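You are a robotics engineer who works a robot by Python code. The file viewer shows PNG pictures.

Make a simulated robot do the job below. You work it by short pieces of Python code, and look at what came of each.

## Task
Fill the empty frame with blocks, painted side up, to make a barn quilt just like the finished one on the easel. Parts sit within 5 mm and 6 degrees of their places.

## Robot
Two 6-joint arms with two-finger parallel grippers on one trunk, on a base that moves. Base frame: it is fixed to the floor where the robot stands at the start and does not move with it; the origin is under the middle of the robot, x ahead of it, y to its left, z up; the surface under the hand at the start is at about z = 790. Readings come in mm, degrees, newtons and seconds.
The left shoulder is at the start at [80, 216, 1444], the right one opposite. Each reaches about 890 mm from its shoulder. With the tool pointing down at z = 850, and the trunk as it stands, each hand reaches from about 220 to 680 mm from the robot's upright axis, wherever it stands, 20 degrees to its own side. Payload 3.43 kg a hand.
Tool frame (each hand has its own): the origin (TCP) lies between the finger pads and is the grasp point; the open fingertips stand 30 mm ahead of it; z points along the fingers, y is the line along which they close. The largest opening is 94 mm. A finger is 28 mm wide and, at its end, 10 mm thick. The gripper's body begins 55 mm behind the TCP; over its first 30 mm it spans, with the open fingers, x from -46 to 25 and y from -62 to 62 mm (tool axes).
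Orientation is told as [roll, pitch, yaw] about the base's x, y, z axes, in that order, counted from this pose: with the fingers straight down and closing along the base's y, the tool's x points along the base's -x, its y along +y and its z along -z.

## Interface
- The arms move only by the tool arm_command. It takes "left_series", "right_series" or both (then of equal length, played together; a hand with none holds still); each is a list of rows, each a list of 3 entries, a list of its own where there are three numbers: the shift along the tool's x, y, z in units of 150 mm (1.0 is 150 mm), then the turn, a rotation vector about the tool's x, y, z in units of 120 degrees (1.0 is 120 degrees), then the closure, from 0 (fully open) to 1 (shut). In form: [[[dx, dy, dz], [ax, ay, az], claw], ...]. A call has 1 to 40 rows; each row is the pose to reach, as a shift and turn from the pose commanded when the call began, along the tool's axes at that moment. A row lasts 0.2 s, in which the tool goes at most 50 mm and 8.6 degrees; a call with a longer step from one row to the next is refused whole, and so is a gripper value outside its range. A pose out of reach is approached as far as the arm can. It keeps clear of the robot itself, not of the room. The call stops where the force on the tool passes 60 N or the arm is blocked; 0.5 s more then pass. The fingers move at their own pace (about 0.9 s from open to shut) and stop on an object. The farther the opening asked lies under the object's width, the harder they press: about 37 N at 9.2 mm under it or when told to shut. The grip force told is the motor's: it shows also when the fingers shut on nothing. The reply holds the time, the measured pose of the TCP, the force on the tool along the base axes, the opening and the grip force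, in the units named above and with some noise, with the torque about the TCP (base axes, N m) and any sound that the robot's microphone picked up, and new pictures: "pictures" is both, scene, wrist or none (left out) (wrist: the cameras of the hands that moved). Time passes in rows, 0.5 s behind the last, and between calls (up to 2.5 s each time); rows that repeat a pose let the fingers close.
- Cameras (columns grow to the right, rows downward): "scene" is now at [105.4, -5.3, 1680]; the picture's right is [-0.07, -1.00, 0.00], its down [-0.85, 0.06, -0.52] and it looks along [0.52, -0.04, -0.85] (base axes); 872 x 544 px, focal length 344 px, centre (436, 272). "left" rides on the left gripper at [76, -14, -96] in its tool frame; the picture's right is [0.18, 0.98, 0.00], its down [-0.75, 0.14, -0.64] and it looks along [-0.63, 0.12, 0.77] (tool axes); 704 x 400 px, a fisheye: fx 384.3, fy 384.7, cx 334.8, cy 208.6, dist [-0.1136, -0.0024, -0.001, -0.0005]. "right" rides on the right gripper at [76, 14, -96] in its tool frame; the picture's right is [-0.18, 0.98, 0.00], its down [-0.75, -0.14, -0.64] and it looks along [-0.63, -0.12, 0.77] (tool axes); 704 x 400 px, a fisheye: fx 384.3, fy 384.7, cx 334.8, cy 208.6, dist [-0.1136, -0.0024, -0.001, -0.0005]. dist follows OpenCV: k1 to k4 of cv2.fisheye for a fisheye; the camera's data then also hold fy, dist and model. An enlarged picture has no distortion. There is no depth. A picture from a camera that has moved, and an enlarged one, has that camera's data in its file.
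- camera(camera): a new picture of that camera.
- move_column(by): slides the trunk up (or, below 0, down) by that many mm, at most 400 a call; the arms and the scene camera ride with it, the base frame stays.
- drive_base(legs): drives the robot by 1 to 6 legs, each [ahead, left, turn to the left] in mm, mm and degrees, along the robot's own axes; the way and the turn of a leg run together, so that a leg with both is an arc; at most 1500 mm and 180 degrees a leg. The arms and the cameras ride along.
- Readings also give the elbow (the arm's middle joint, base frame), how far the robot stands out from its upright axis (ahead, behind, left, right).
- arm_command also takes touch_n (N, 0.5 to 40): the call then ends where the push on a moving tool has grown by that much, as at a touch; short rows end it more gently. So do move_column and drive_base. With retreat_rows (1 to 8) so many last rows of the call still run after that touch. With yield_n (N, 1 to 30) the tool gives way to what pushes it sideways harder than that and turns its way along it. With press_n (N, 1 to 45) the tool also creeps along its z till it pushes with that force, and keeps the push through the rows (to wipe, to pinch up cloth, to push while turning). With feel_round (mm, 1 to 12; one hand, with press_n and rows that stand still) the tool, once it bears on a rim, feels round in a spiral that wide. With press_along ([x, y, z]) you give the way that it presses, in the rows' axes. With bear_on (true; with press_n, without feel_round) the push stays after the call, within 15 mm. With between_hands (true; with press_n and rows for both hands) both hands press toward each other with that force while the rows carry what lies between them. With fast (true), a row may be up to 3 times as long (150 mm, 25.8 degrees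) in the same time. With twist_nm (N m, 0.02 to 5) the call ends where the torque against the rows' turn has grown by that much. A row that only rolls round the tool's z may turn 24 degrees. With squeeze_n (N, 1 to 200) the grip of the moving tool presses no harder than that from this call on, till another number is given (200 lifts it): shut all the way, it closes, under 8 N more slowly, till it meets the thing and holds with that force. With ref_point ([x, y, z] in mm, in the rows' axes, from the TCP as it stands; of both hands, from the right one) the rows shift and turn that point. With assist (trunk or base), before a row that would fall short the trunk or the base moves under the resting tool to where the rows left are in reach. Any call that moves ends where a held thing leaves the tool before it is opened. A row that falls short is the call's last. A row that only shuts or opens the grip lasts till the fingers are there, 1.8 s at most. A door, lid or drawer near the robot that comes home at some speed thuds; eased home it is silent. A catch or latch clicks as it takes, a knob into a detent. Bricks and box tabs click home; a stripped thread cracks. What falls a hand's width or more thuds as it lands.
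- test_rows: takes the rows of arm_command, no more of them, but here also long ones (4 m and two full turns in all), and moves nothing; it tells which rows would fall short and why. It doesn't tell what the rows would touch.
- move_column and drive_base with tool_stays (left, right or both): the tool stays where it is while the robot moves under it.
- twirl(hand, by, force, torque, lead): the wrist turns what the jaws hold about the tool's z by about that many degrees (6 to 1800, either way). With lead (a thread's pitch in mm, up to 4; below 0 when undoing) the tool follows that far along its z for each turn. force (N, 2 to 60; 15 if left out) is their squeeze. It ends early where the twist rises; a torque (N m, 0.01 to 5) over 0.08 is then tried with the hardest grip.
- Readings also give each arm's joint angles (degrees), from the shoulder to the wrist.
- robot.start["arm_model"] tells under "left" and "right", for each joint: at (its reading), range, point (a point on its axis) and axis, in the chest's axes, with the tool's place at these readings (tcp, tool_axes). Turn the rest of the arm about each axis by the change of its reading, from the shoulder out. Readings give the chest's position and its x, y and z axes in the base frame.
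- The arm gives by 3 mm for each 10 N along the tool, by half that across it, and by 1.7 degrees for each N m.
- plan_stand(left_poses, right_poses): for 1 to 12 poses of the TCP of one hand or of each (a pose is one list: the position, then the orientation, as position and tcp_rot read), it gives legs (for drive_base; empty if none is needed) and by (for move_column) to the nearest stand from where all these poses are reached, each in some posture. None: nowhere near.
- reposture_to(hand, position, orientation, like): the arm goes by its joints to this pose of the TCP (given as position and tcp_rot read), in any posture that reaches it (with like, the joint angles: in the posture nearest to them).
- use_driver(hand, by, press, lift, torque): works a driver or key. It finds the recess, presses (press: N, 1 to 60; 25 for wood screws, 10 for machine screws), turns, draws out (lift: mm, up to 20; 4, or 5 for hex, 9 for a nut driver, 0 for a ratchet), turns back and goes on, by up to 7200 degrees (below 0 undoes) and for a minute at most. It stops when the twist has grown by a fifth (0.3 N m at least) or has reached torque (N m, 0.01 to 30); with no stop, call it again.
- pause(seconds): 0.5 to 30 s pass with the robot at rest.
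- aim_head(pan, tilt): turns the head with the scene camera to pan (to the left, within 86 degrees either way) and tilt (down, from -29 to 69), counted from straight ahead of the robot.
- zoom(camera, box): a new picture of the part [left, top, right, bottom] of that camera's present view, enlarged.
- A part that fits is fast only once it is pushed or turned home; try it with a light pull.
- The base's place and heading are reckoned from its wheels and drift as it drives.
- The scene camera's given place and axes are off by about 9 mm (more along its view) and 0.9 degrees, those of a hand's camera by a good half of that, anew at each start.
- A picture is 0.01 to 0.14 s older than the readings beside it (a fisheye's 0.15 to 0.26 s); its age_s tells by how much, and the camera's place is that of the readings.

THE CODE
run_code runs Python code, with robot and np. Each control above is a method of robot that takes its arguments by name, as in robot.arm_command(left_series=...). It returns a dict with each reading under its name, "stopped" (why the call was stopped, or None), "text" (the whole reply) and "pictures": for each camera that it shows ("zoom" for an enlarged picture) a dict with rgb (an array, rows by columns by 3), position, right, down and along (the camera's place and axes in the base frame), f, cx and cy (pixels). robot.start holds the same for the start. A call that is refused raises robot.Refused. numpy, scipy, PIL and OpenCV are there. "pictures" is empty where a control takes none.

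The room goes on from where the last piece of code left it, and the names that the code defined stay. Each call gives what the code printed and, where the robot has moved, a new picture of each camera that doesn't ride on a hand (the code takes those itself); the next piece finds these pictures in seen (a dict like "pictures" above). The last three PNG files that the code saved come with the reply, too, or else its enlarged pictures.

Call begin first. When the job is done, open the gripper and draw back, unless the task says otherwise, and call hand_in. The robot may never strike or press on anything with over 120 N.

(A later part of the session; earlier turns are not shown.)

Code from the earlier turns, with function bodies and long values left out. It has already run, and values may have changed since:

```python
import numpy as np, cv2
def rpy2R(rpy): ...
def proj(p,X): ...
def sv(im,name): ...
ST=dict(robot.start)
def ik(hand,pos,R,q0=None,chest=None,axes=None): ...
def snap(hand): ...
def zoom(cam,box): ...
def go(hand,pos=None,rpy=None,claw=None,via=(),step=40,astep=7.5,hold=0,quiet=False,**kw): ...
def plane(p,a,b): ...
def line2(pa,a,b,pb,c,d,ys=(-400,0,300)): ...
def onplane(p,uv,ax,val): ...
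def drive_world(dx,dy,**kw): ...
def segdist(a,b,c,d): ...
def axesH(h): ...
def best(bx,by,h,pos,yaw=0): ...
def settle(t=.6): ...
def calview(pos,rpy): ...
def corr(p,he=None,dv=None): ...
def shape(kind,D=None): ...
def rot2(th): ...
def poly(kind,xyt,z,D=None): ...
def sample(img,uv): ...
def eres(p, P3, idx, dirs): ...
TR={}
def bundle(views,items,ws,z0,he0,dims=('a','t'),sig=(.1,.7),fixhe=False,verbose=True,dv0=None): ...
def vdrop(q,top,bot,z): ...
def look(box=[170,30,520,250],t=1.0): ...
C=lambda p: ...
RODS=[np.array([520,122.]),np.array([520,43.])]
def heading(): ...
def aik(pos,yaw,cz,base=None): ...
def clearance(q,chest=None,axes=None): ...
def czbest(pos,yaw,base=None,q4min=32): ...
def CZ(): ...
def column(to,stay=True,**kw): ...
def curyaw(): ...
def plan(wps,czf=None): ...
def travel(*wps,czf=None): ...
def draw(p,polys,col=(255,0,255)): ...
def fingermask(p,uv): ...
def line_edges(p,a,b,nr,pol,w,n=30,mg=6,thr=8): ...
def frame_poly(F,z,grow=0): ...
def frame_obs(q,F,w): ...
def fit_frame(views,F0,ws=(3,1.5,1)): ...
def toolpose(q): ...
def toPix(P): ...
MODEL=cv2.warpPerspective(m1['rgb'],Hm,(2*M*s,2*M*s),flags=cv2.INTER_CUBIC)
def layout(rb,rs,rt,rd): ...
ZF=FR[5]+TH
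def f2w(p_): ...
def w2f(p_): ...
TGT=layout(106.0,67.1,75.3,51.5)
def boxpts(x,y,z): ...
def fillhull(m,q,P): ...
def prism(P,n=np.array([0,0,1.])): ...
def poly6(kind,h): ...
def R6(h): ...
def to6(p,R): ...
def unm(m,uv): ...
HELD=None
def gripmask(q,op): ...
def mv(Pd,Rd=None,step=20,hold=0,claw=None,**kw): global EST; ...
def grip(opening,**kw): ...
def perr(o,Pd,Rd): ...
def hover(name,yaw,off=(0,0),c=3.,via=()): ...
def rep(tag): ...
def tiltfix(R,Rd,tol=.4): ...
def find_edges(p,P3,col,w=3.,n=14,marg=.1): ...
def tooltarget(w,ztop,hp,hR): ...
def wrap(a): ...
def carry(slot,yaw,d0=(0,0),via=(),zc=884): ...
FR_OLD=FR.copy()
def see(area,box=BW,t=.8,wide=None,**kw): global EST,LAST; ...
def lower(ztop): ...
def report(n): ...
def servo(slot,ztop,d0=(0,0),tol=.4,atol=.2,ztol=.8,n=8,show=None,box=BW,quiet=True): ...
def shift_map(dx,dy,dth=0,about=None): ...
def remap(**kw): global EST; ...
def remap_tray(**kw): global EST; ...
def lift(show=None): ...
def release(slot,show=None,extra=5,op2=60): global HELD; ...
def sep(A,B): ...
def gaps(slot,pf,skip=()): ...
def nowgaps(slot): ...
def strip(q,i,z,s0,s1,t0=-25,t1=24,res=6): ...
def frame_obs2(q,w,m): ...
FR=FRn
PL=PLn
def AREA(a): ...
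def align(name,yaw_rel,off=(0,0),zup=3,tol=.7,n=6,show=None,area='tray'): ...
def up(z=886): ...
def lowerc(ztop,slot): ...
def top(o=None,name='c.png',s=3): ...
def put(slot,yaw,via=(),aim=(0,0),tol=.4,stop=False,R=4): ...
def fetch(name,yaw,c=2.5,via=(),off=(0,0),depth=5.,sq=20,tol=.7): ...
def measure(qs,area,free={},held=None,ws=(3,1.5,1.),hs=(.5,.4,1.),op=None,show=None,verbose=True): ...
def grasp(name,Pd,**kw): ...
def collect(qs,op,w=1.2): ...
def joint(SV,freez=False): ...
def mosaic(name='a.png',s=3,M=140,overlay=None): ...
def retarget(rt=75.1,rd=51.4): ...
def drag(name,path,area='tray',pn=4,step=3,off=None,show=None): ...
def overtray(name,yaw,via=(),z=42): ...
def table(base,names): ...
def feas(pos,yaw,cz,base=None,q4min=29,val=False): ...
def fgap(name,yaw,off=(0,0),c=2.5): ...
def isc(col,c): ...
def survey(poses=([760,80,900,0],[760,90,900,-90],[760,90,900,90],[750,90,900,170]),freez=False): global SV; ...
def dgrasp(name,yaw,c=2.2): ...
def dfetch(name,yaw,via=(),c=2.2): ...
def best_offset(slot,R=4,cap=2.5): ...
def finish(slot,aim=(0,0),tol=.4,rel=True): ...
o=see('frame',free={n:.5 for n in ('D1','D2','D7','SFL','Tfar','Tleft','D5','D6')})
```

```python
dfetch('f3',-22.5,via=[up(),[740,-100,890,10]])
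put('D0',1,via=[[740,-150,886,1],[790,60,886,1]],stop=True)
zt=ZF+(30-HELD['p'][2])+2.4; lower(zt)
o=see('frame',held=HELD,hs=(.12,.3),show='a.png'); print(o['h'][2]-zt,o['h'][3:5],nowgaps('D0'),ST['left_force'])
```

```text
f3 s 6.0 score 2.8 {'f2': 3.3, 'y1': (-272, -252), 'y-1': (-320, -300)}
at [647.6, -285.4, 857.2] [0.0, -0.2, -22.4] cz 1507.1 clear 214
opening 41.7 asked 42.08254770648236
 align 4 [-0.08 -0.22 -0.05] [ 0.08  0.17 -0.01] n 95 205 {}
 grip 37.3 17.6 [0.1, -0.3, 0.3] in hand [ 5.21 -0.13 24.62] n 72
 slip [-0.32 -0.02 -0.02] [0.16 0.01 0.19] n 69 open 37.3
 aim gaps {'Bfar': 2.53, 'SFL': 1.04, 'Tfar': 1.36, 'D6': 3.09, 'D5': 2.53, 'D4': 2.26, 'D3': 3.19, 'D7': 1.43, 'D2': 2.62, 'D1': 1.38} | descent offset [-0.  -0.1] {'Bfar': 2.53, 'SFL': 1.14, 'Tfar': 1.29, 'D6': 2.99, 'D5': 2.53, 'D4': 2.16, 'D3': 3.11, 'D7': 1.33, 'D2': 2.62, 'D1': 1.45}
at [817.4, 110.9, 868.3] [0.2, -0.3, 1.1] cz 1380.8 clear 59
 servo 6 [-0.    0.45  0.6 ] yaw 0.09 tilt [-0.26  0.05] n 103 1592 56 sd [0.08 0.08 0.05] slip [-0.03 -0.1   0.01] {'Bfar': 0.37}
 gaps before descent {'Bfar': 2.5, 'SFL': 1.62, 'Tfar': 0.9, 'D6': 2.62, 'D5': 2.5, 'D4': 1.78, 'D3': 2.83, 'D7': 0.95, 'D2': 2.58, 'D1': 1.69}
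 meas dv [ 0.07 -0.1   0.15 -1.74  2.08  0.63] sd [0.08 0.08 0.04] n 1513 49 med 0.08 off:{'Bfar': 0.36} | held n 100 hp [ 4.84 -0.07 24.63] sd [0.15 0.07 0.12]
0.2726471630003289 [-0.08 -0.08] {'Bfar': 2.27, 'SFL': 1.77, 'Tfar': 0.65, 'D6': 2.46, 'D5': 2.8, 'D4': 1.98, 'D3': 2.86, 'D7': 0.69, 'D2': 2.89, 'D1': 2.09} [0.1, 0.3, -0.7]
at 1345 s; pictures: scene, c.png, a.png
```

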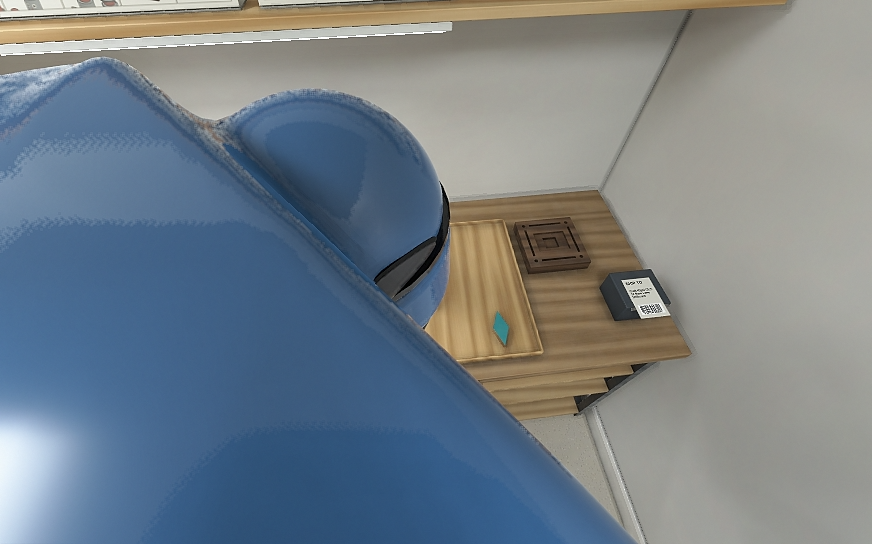

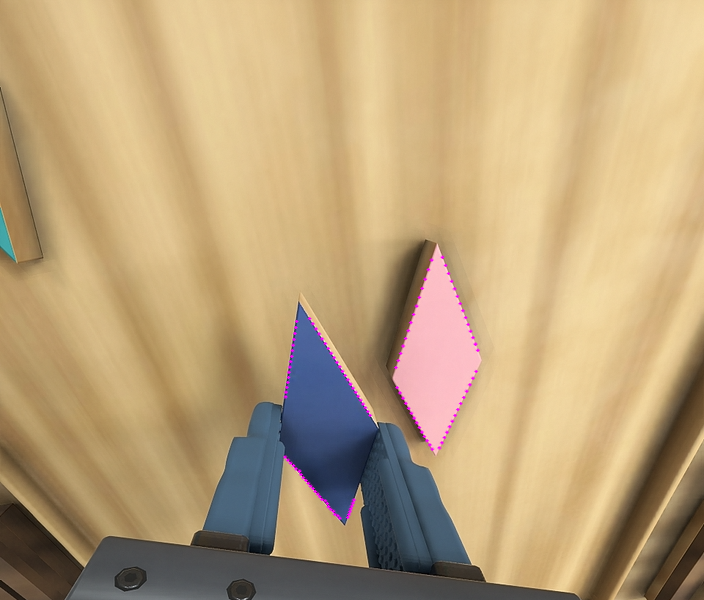

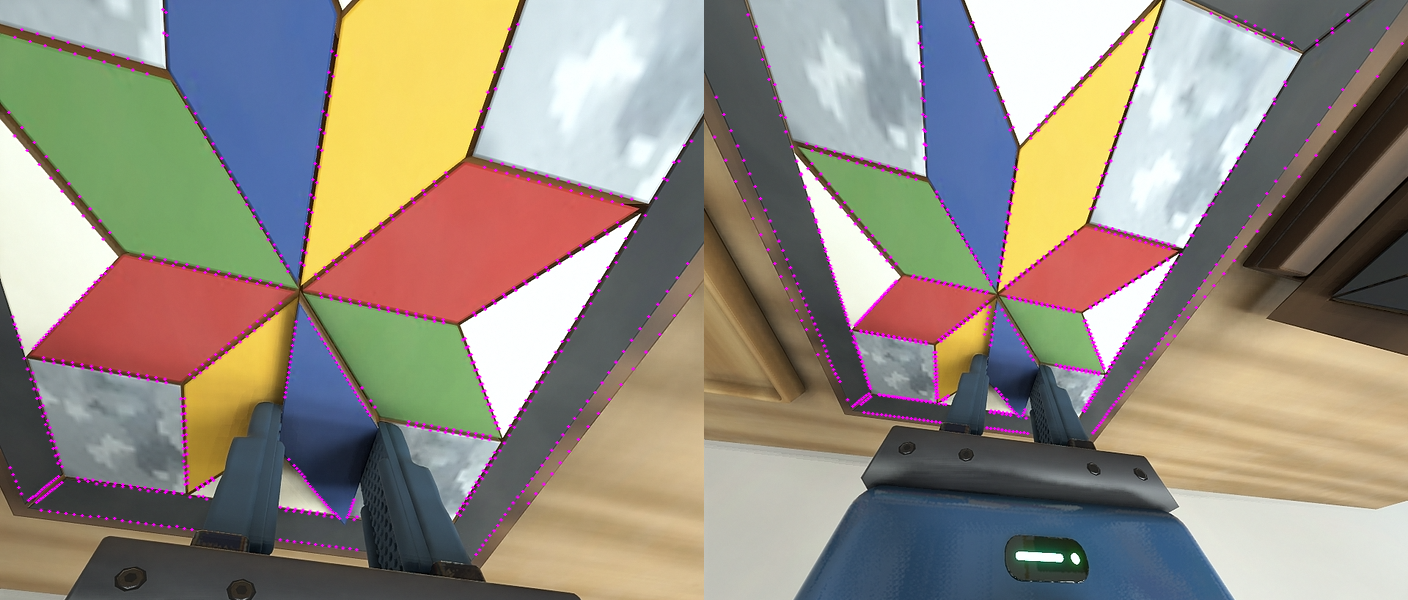

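```python
o=servo('D0',zt,d0=(0,-.1),tol=.45,atol=.35,ztol=.8); print(nowgaps('D0'))
release('D0',op2=85)
survey(poses=([770,80,900,0],[770,95,900,-90],[765,90,900,90],[755,90,900,170],[790,110,895,45],[780,70,895,-45]),freez=True)
im=mosaic('b.png')
sv(np.hstack([MODEL,im]),'c.png')
```

```text
servo 2 [ 0.3  -0.38  0.18] yaw -0.01 tilt [-0.07 -0.06] n 103 1519 48 sd [0.08 0.08 0.04] slip [-0.25 -0.11  0.01] {'Bfar': 0.34}
{'Bfar': 2.83, 'SFL': 0.75, 'Tfar': 1.77, 'D6': 3.37, 'D5': 2.31, 'D4': 2.53, 'D3': 3.17, 'D7': 1.7, 'D2': 2.32, 'D1': 0.98}
 open 43.3 []
 meas dv [-0.01 -0.01  0.08 -0.41  0.14  0.02] sd [0.09 0.08 0.05] n 1889 72 med 0.08 off:{'Bfar': 0.24} 
D0 vs aim [-0.74 -0.  ] 0.03 deg | vs nominal 0.2 mm n 105 sd [0.11 0.07 0.12] rms 0.08
at [768.8, 80.4, 899.5] [-0.1, 0.1, -0.2] cz 1464.0 clear 66
at [771.1, 80.9, 900.8] [-0.1, 0.0, -0.3] cz 1464.1 clear 68
at [769.8, 95.9, 899.5] [0.0, 0.1, -89.7] cz 1464.0 clear 67
at [765.6, 87.8, 899.7] [-0.1, -0.2, 90.2] cz 1464.1 clear 62
at [754.4, 91.0, 899.4] [0.1, 0.1, 169.8] cz 1464.0 clear 54
at [792.1, 111.0, 896.0] [0.0, 0.3, 45.0] cz 1464.0 clear 97
at [779.0, 68.9, 895.0] [0.3, 0.0, -44.9] cz 1464.1 clear 73
joint: n 13370 med 0.077 rim bias 0.09 dv mean [ 0.05 -0.04  0.05 -0.1   0.42 -0.64]
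  Bfar vs aim [ 0.62 -0.9 ] 0.11 deg | vs nominal 1.9 mm dz -0.7 
  Bleft vs aim [-1.25  0.02] 0.33 deg | vs nominal 1.7 mm dz 0.0 
  Bnear vs aim [-0.09 -0.1 ] 0.20 deg | vs nominal 1.2 mm dz -0.1 
  Bright vs aim [-1.2  -0.46] 0.08 deg | vs nominal 2.0 mm dz -0.1 
  SFR vs aim [-0.52 -0.02] -0.07 deg | vs nominal 1.5 mm dz 0.1 
  SFL vs aim [-0.58 -0.71] 0.00 deg | vs nominal 0.9 mm dz -0.0 
  SNR vs aim [-0.18 -0.02] 0.24 deg | vs nominal 2.0 mm dz 0.0 
  SNL vs aim [-0.31 -0.68] 0.35 deg | vs nominal 1.7 mm dz -0.2 
  Tfar vs aim [0.39 0.34] 0.16 deg | vs nominal 1.3 mm dz 0.1 
  Tleft vs aim [-0.02 -0.51] -0.10 deg | vs nominal 0.6 mm dz -0.1 
  Tnear vs aim [-0.06 -0.16] 0.19 deg | vs nominal 1.8 mm dz -0.1 
  Tright vs aim [ 1.6  -0.54] 0.07 deg | vs nominal 2.5 mm dz -0.1 
  D6 vs aim [ 0.02 -0.22] -0.28 deg | vs nominal 1.5 mm dz -0.0 
  D5 vs aim [0.28 0.84] 0.01 deg | vs nominal 0.7 mm dz -0.1 
  D4 vs aim [-0.09 -0.36] -0.18 deg | vs nominal 1.8 mm dz -0.1 
  D3 vs aim [ 0.38 -0.53] -0.33 deg | vs nominal 1.1 mm dz -0.2 
  D7 vs aim [0.11 0.23] -0.09 deg | vs nominal 0.8 mm dz -0.1 
  D2 vs aim [ 0.17 -0.83] 0.12 deg | vs nominal 0.7 mm dz -0.2 
  D1 vs aim [-0.25 -0.31] 0.26 deg | vs nominal 0.4 mm dz -0.1 
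  D0 vs aim [-0.62  0.28] 0.21 deg | vs nominal 0.3 mm dz -0.1
at 1380 s; pictures: scene, b.png, c.png
```

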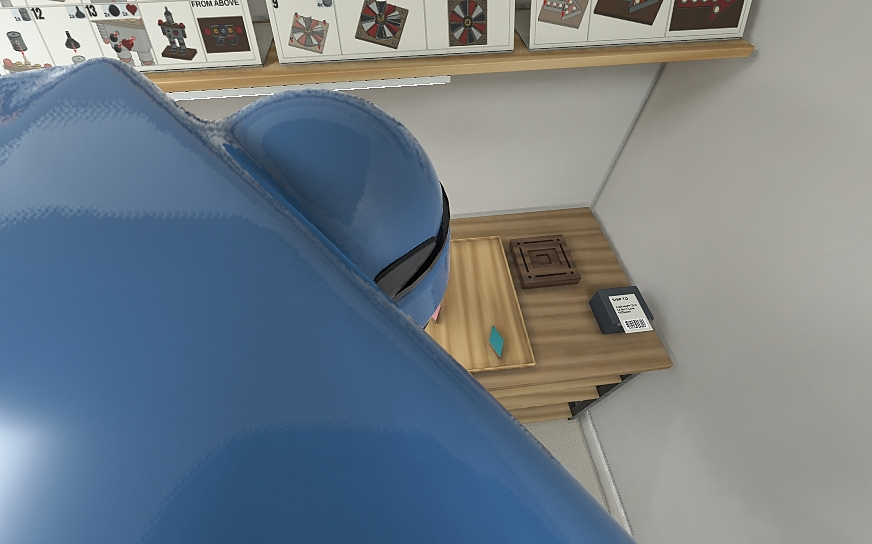

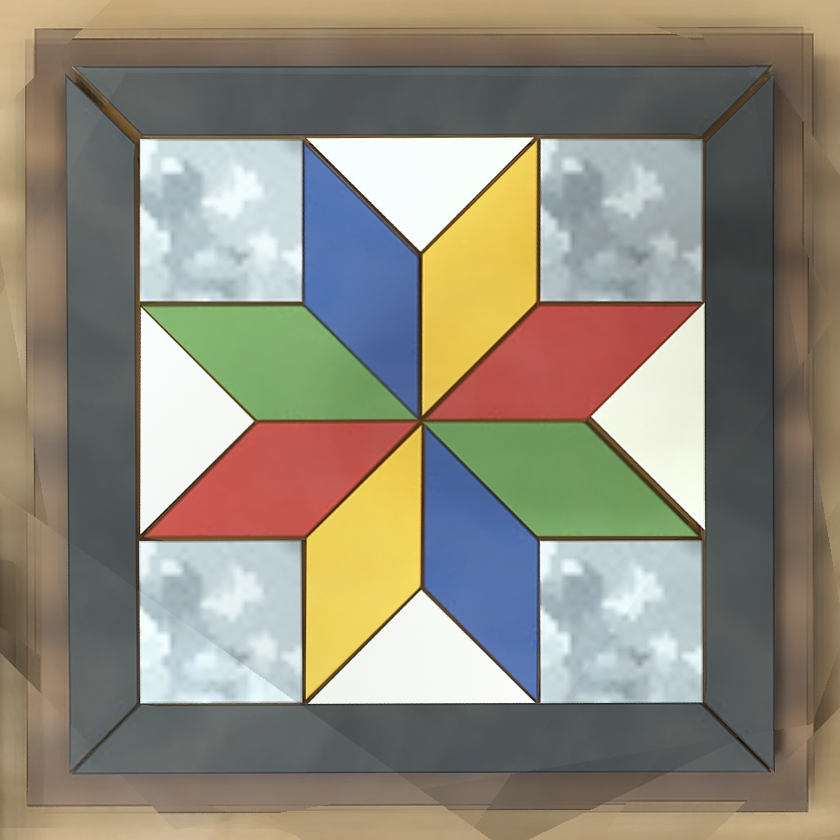

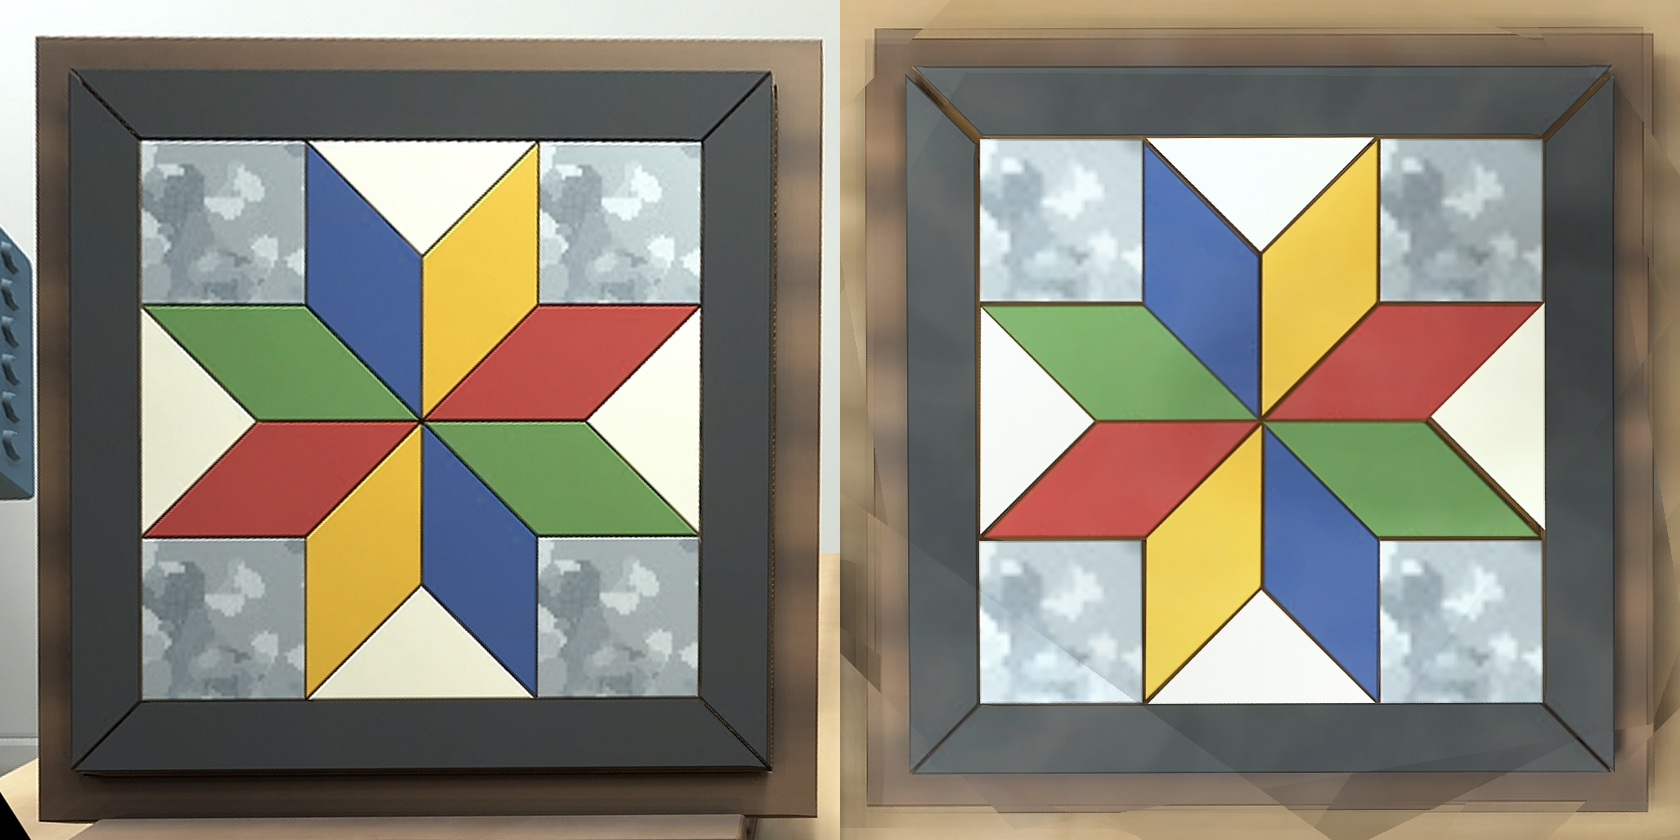

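```python
o=remap(); print('frame from start',FR[:3]-FR_OLD[:3])
travel([760,-20,940,100],czf=1495); go('left',claw=0,hold=2)
q=ik('left',np.array([700,-60,975]),rpy2R([0,-35,110])); print(q,clearance(q[0]))
go('left',[700,-60,975],[0,-35,110]); qf=look([130,0,600,240]); im=np.ascontiguousarray(qf['rgb']).copy()
for X in ([*RODS[0],815.5],[*RODS[1],815.5],[606.4,324.2,936.2]):
    u=proj(qf,X)[0]; cv2.circle(im,(int(u[0]),int(u[1])),5,(255,0,255),1)
sv(im,'a.png')
go('left',[740,-60,945],[0,0,100])
travel([640,-290,900,0]); o=see('tray',free={'f2':2,'n5':2},wide=True,show='b.png'); print(o['items'],{n:TR[n][2] for n in TR})
travel([600,-330,980,0],czf=1500); settle(2); print(ST['left_position'],ST['left_opening'],ST['left_force'],ST['right_opening'])
```

```text
meas dv [ 0.05  0.    0.   -0.    1.16 -1.25] sd [0.1  0.09 0.05] n 2155 94 med 0.09 off:{'Bfar': 0.43, 'Bright': 0.37} 
frame [765.71  91.14   0.91]
frame from start [-29.58   1.18   0.05]
at [760.8, -21.3, 941.3] [-0.1, -0.1, 100.1] cz 1494.2 clear 107
left [760.9, -20.9, 941.0] [-0.1, -0.1, 100.1] F [-0.3, 0.0, 0.8] open 91.9 stop None
(array([  62.24,   16.19,    0.  ,   78.03,  -33.24, -106.99,  107.63]), np.float64(5.590571594817477e-13)) 156.10776174115242
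left [699.3, -60.9, 974.7] [-0.2, -34.8, 110.3] F [-0.3, -0.7, 0.1] open 91.9 stop None
left [739.3, -60.8, 943.4] [-0.1, -0.3, 100.0] F [0.3, 0.1, -0.5] open 91.9 stop None
at [638.0, -287.5, 901.1] [0.0, 0.2, -0.2] cz 1494.0 clear 216
 meas dv [ 0.01 -0.   -0.    0.23 -0.26 -0.09] sd [0.82 0.78 0.78] n 153 0 med 0.09  
{'f2': array([ 643.1 , -230.64,   -0.14]), 'n5': array([ 515.47, -392.07,    0.04])} {'f2': array([ 642.48, -230.08,    0.05]), 'n5': array([ 514.9 , -391.91,    0.15])}
at [599.9, -331.1, 980.2] [0.3, 0.0, 0.0] cz 1500.2 clear 244
[600.0, -331.1, 980.2] 91.9 [0.4, -0.4, -0.8] 94.1
at 1401 s; pictures: scene, a.png, b.png
```

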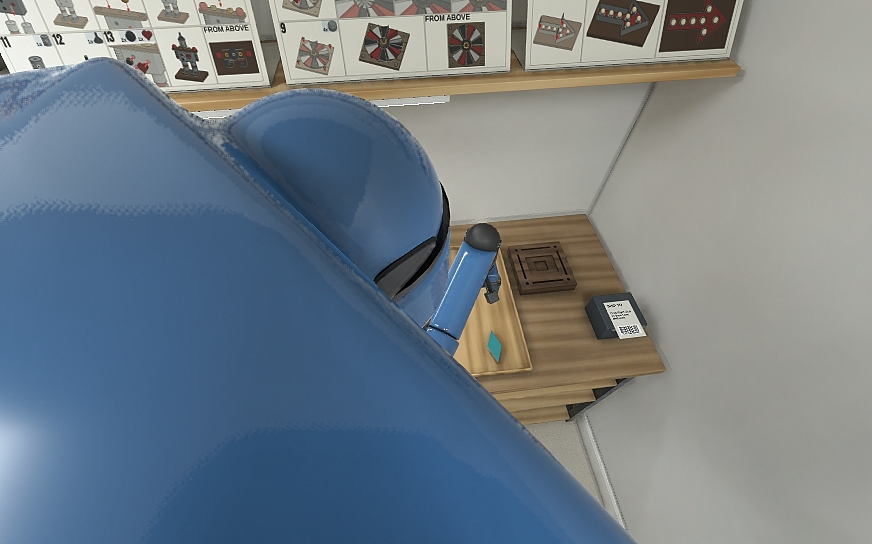

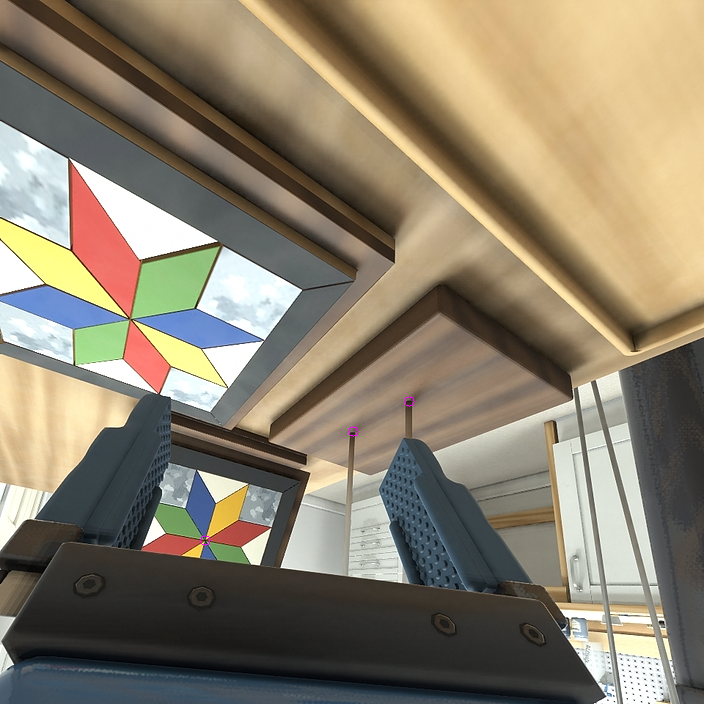

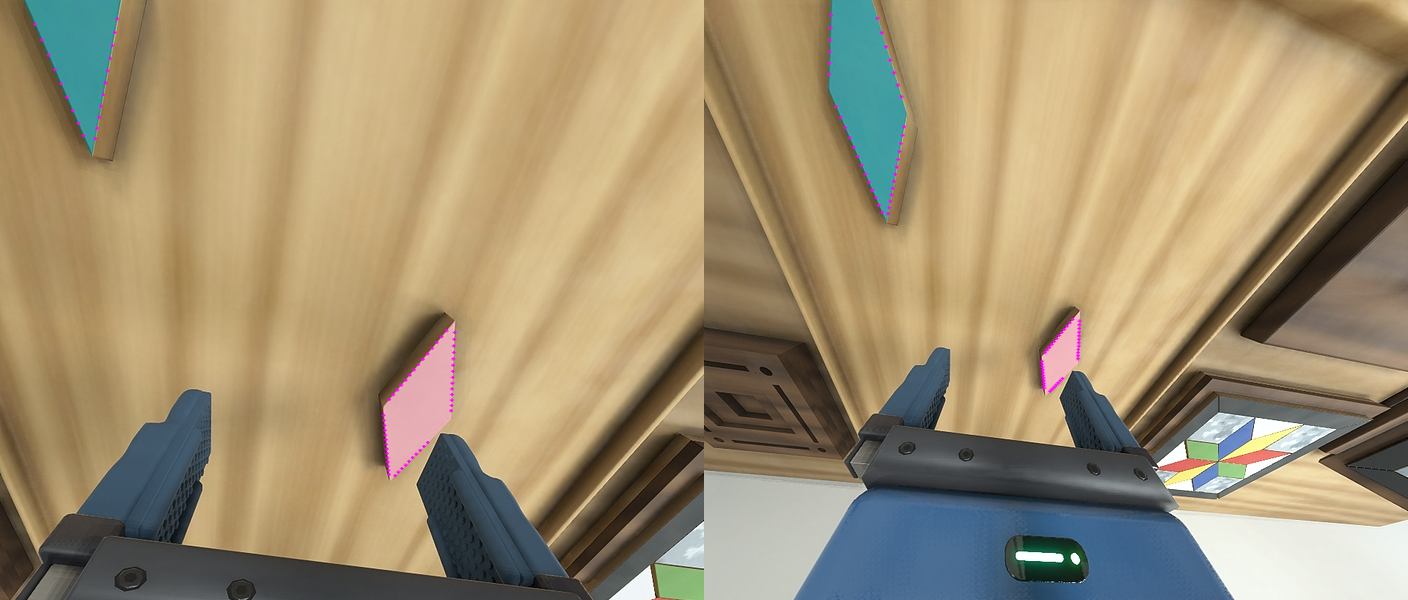

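```python
from PIL import Image
r = robot.camera(camera="scene")
print(r["text"][:1500])
p = r["pictures"]["scene"]
Image.fromarray(np.asarray(p["rgb"]).astype(np.uint8)).save("final_scene.png")
```

```text
taken
at 1401 s; pictures: final_scene.png
```

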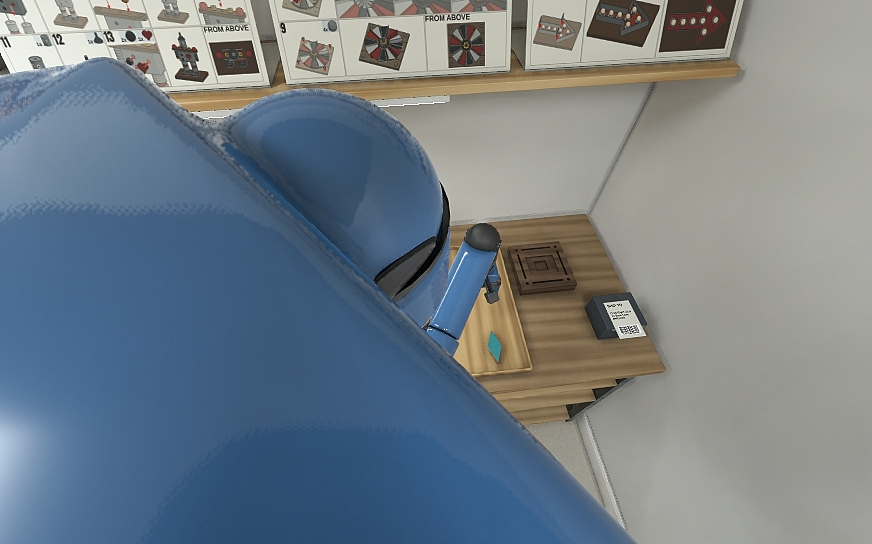

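```python
r = robot.camera(camera="left")
p = r["pictures"]["left"]
Image.fromarray(np.asarray(p["rgb"]).astype(np.uint8)).save("final_left.png")
print(p["position"], p["along"])
import glob, os
fs = sorted(glob.glob("*.png"), key=os.path.getmtime)[-12:]
print([os.path.abspath(f) for f in fs])
```

```text
[ 525.2 -345.7 1076.8] [ 0.63  0.12 -0.77]
['/workdir/runs/start0/c.png', '/workdir/runs/start0/a.png', '/workdir/runs/start0/b.png', '/workdir/runs/start0/final_scene.png', '/workdir/runs/start0/final_left.png']
at 1401 s; pictures: final_left.png
```

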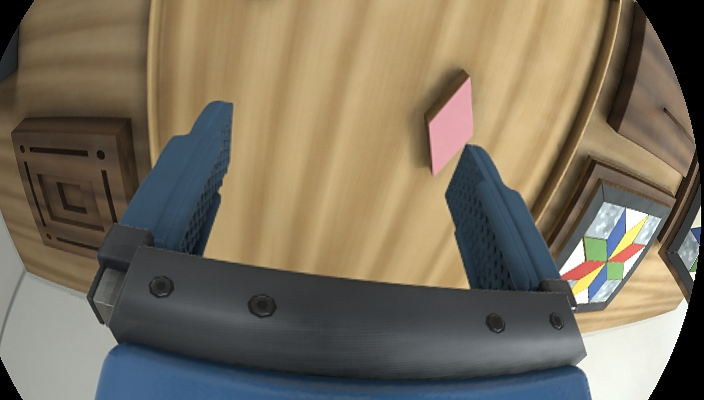

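Request:
hand_in()

```text
Handed in.
```

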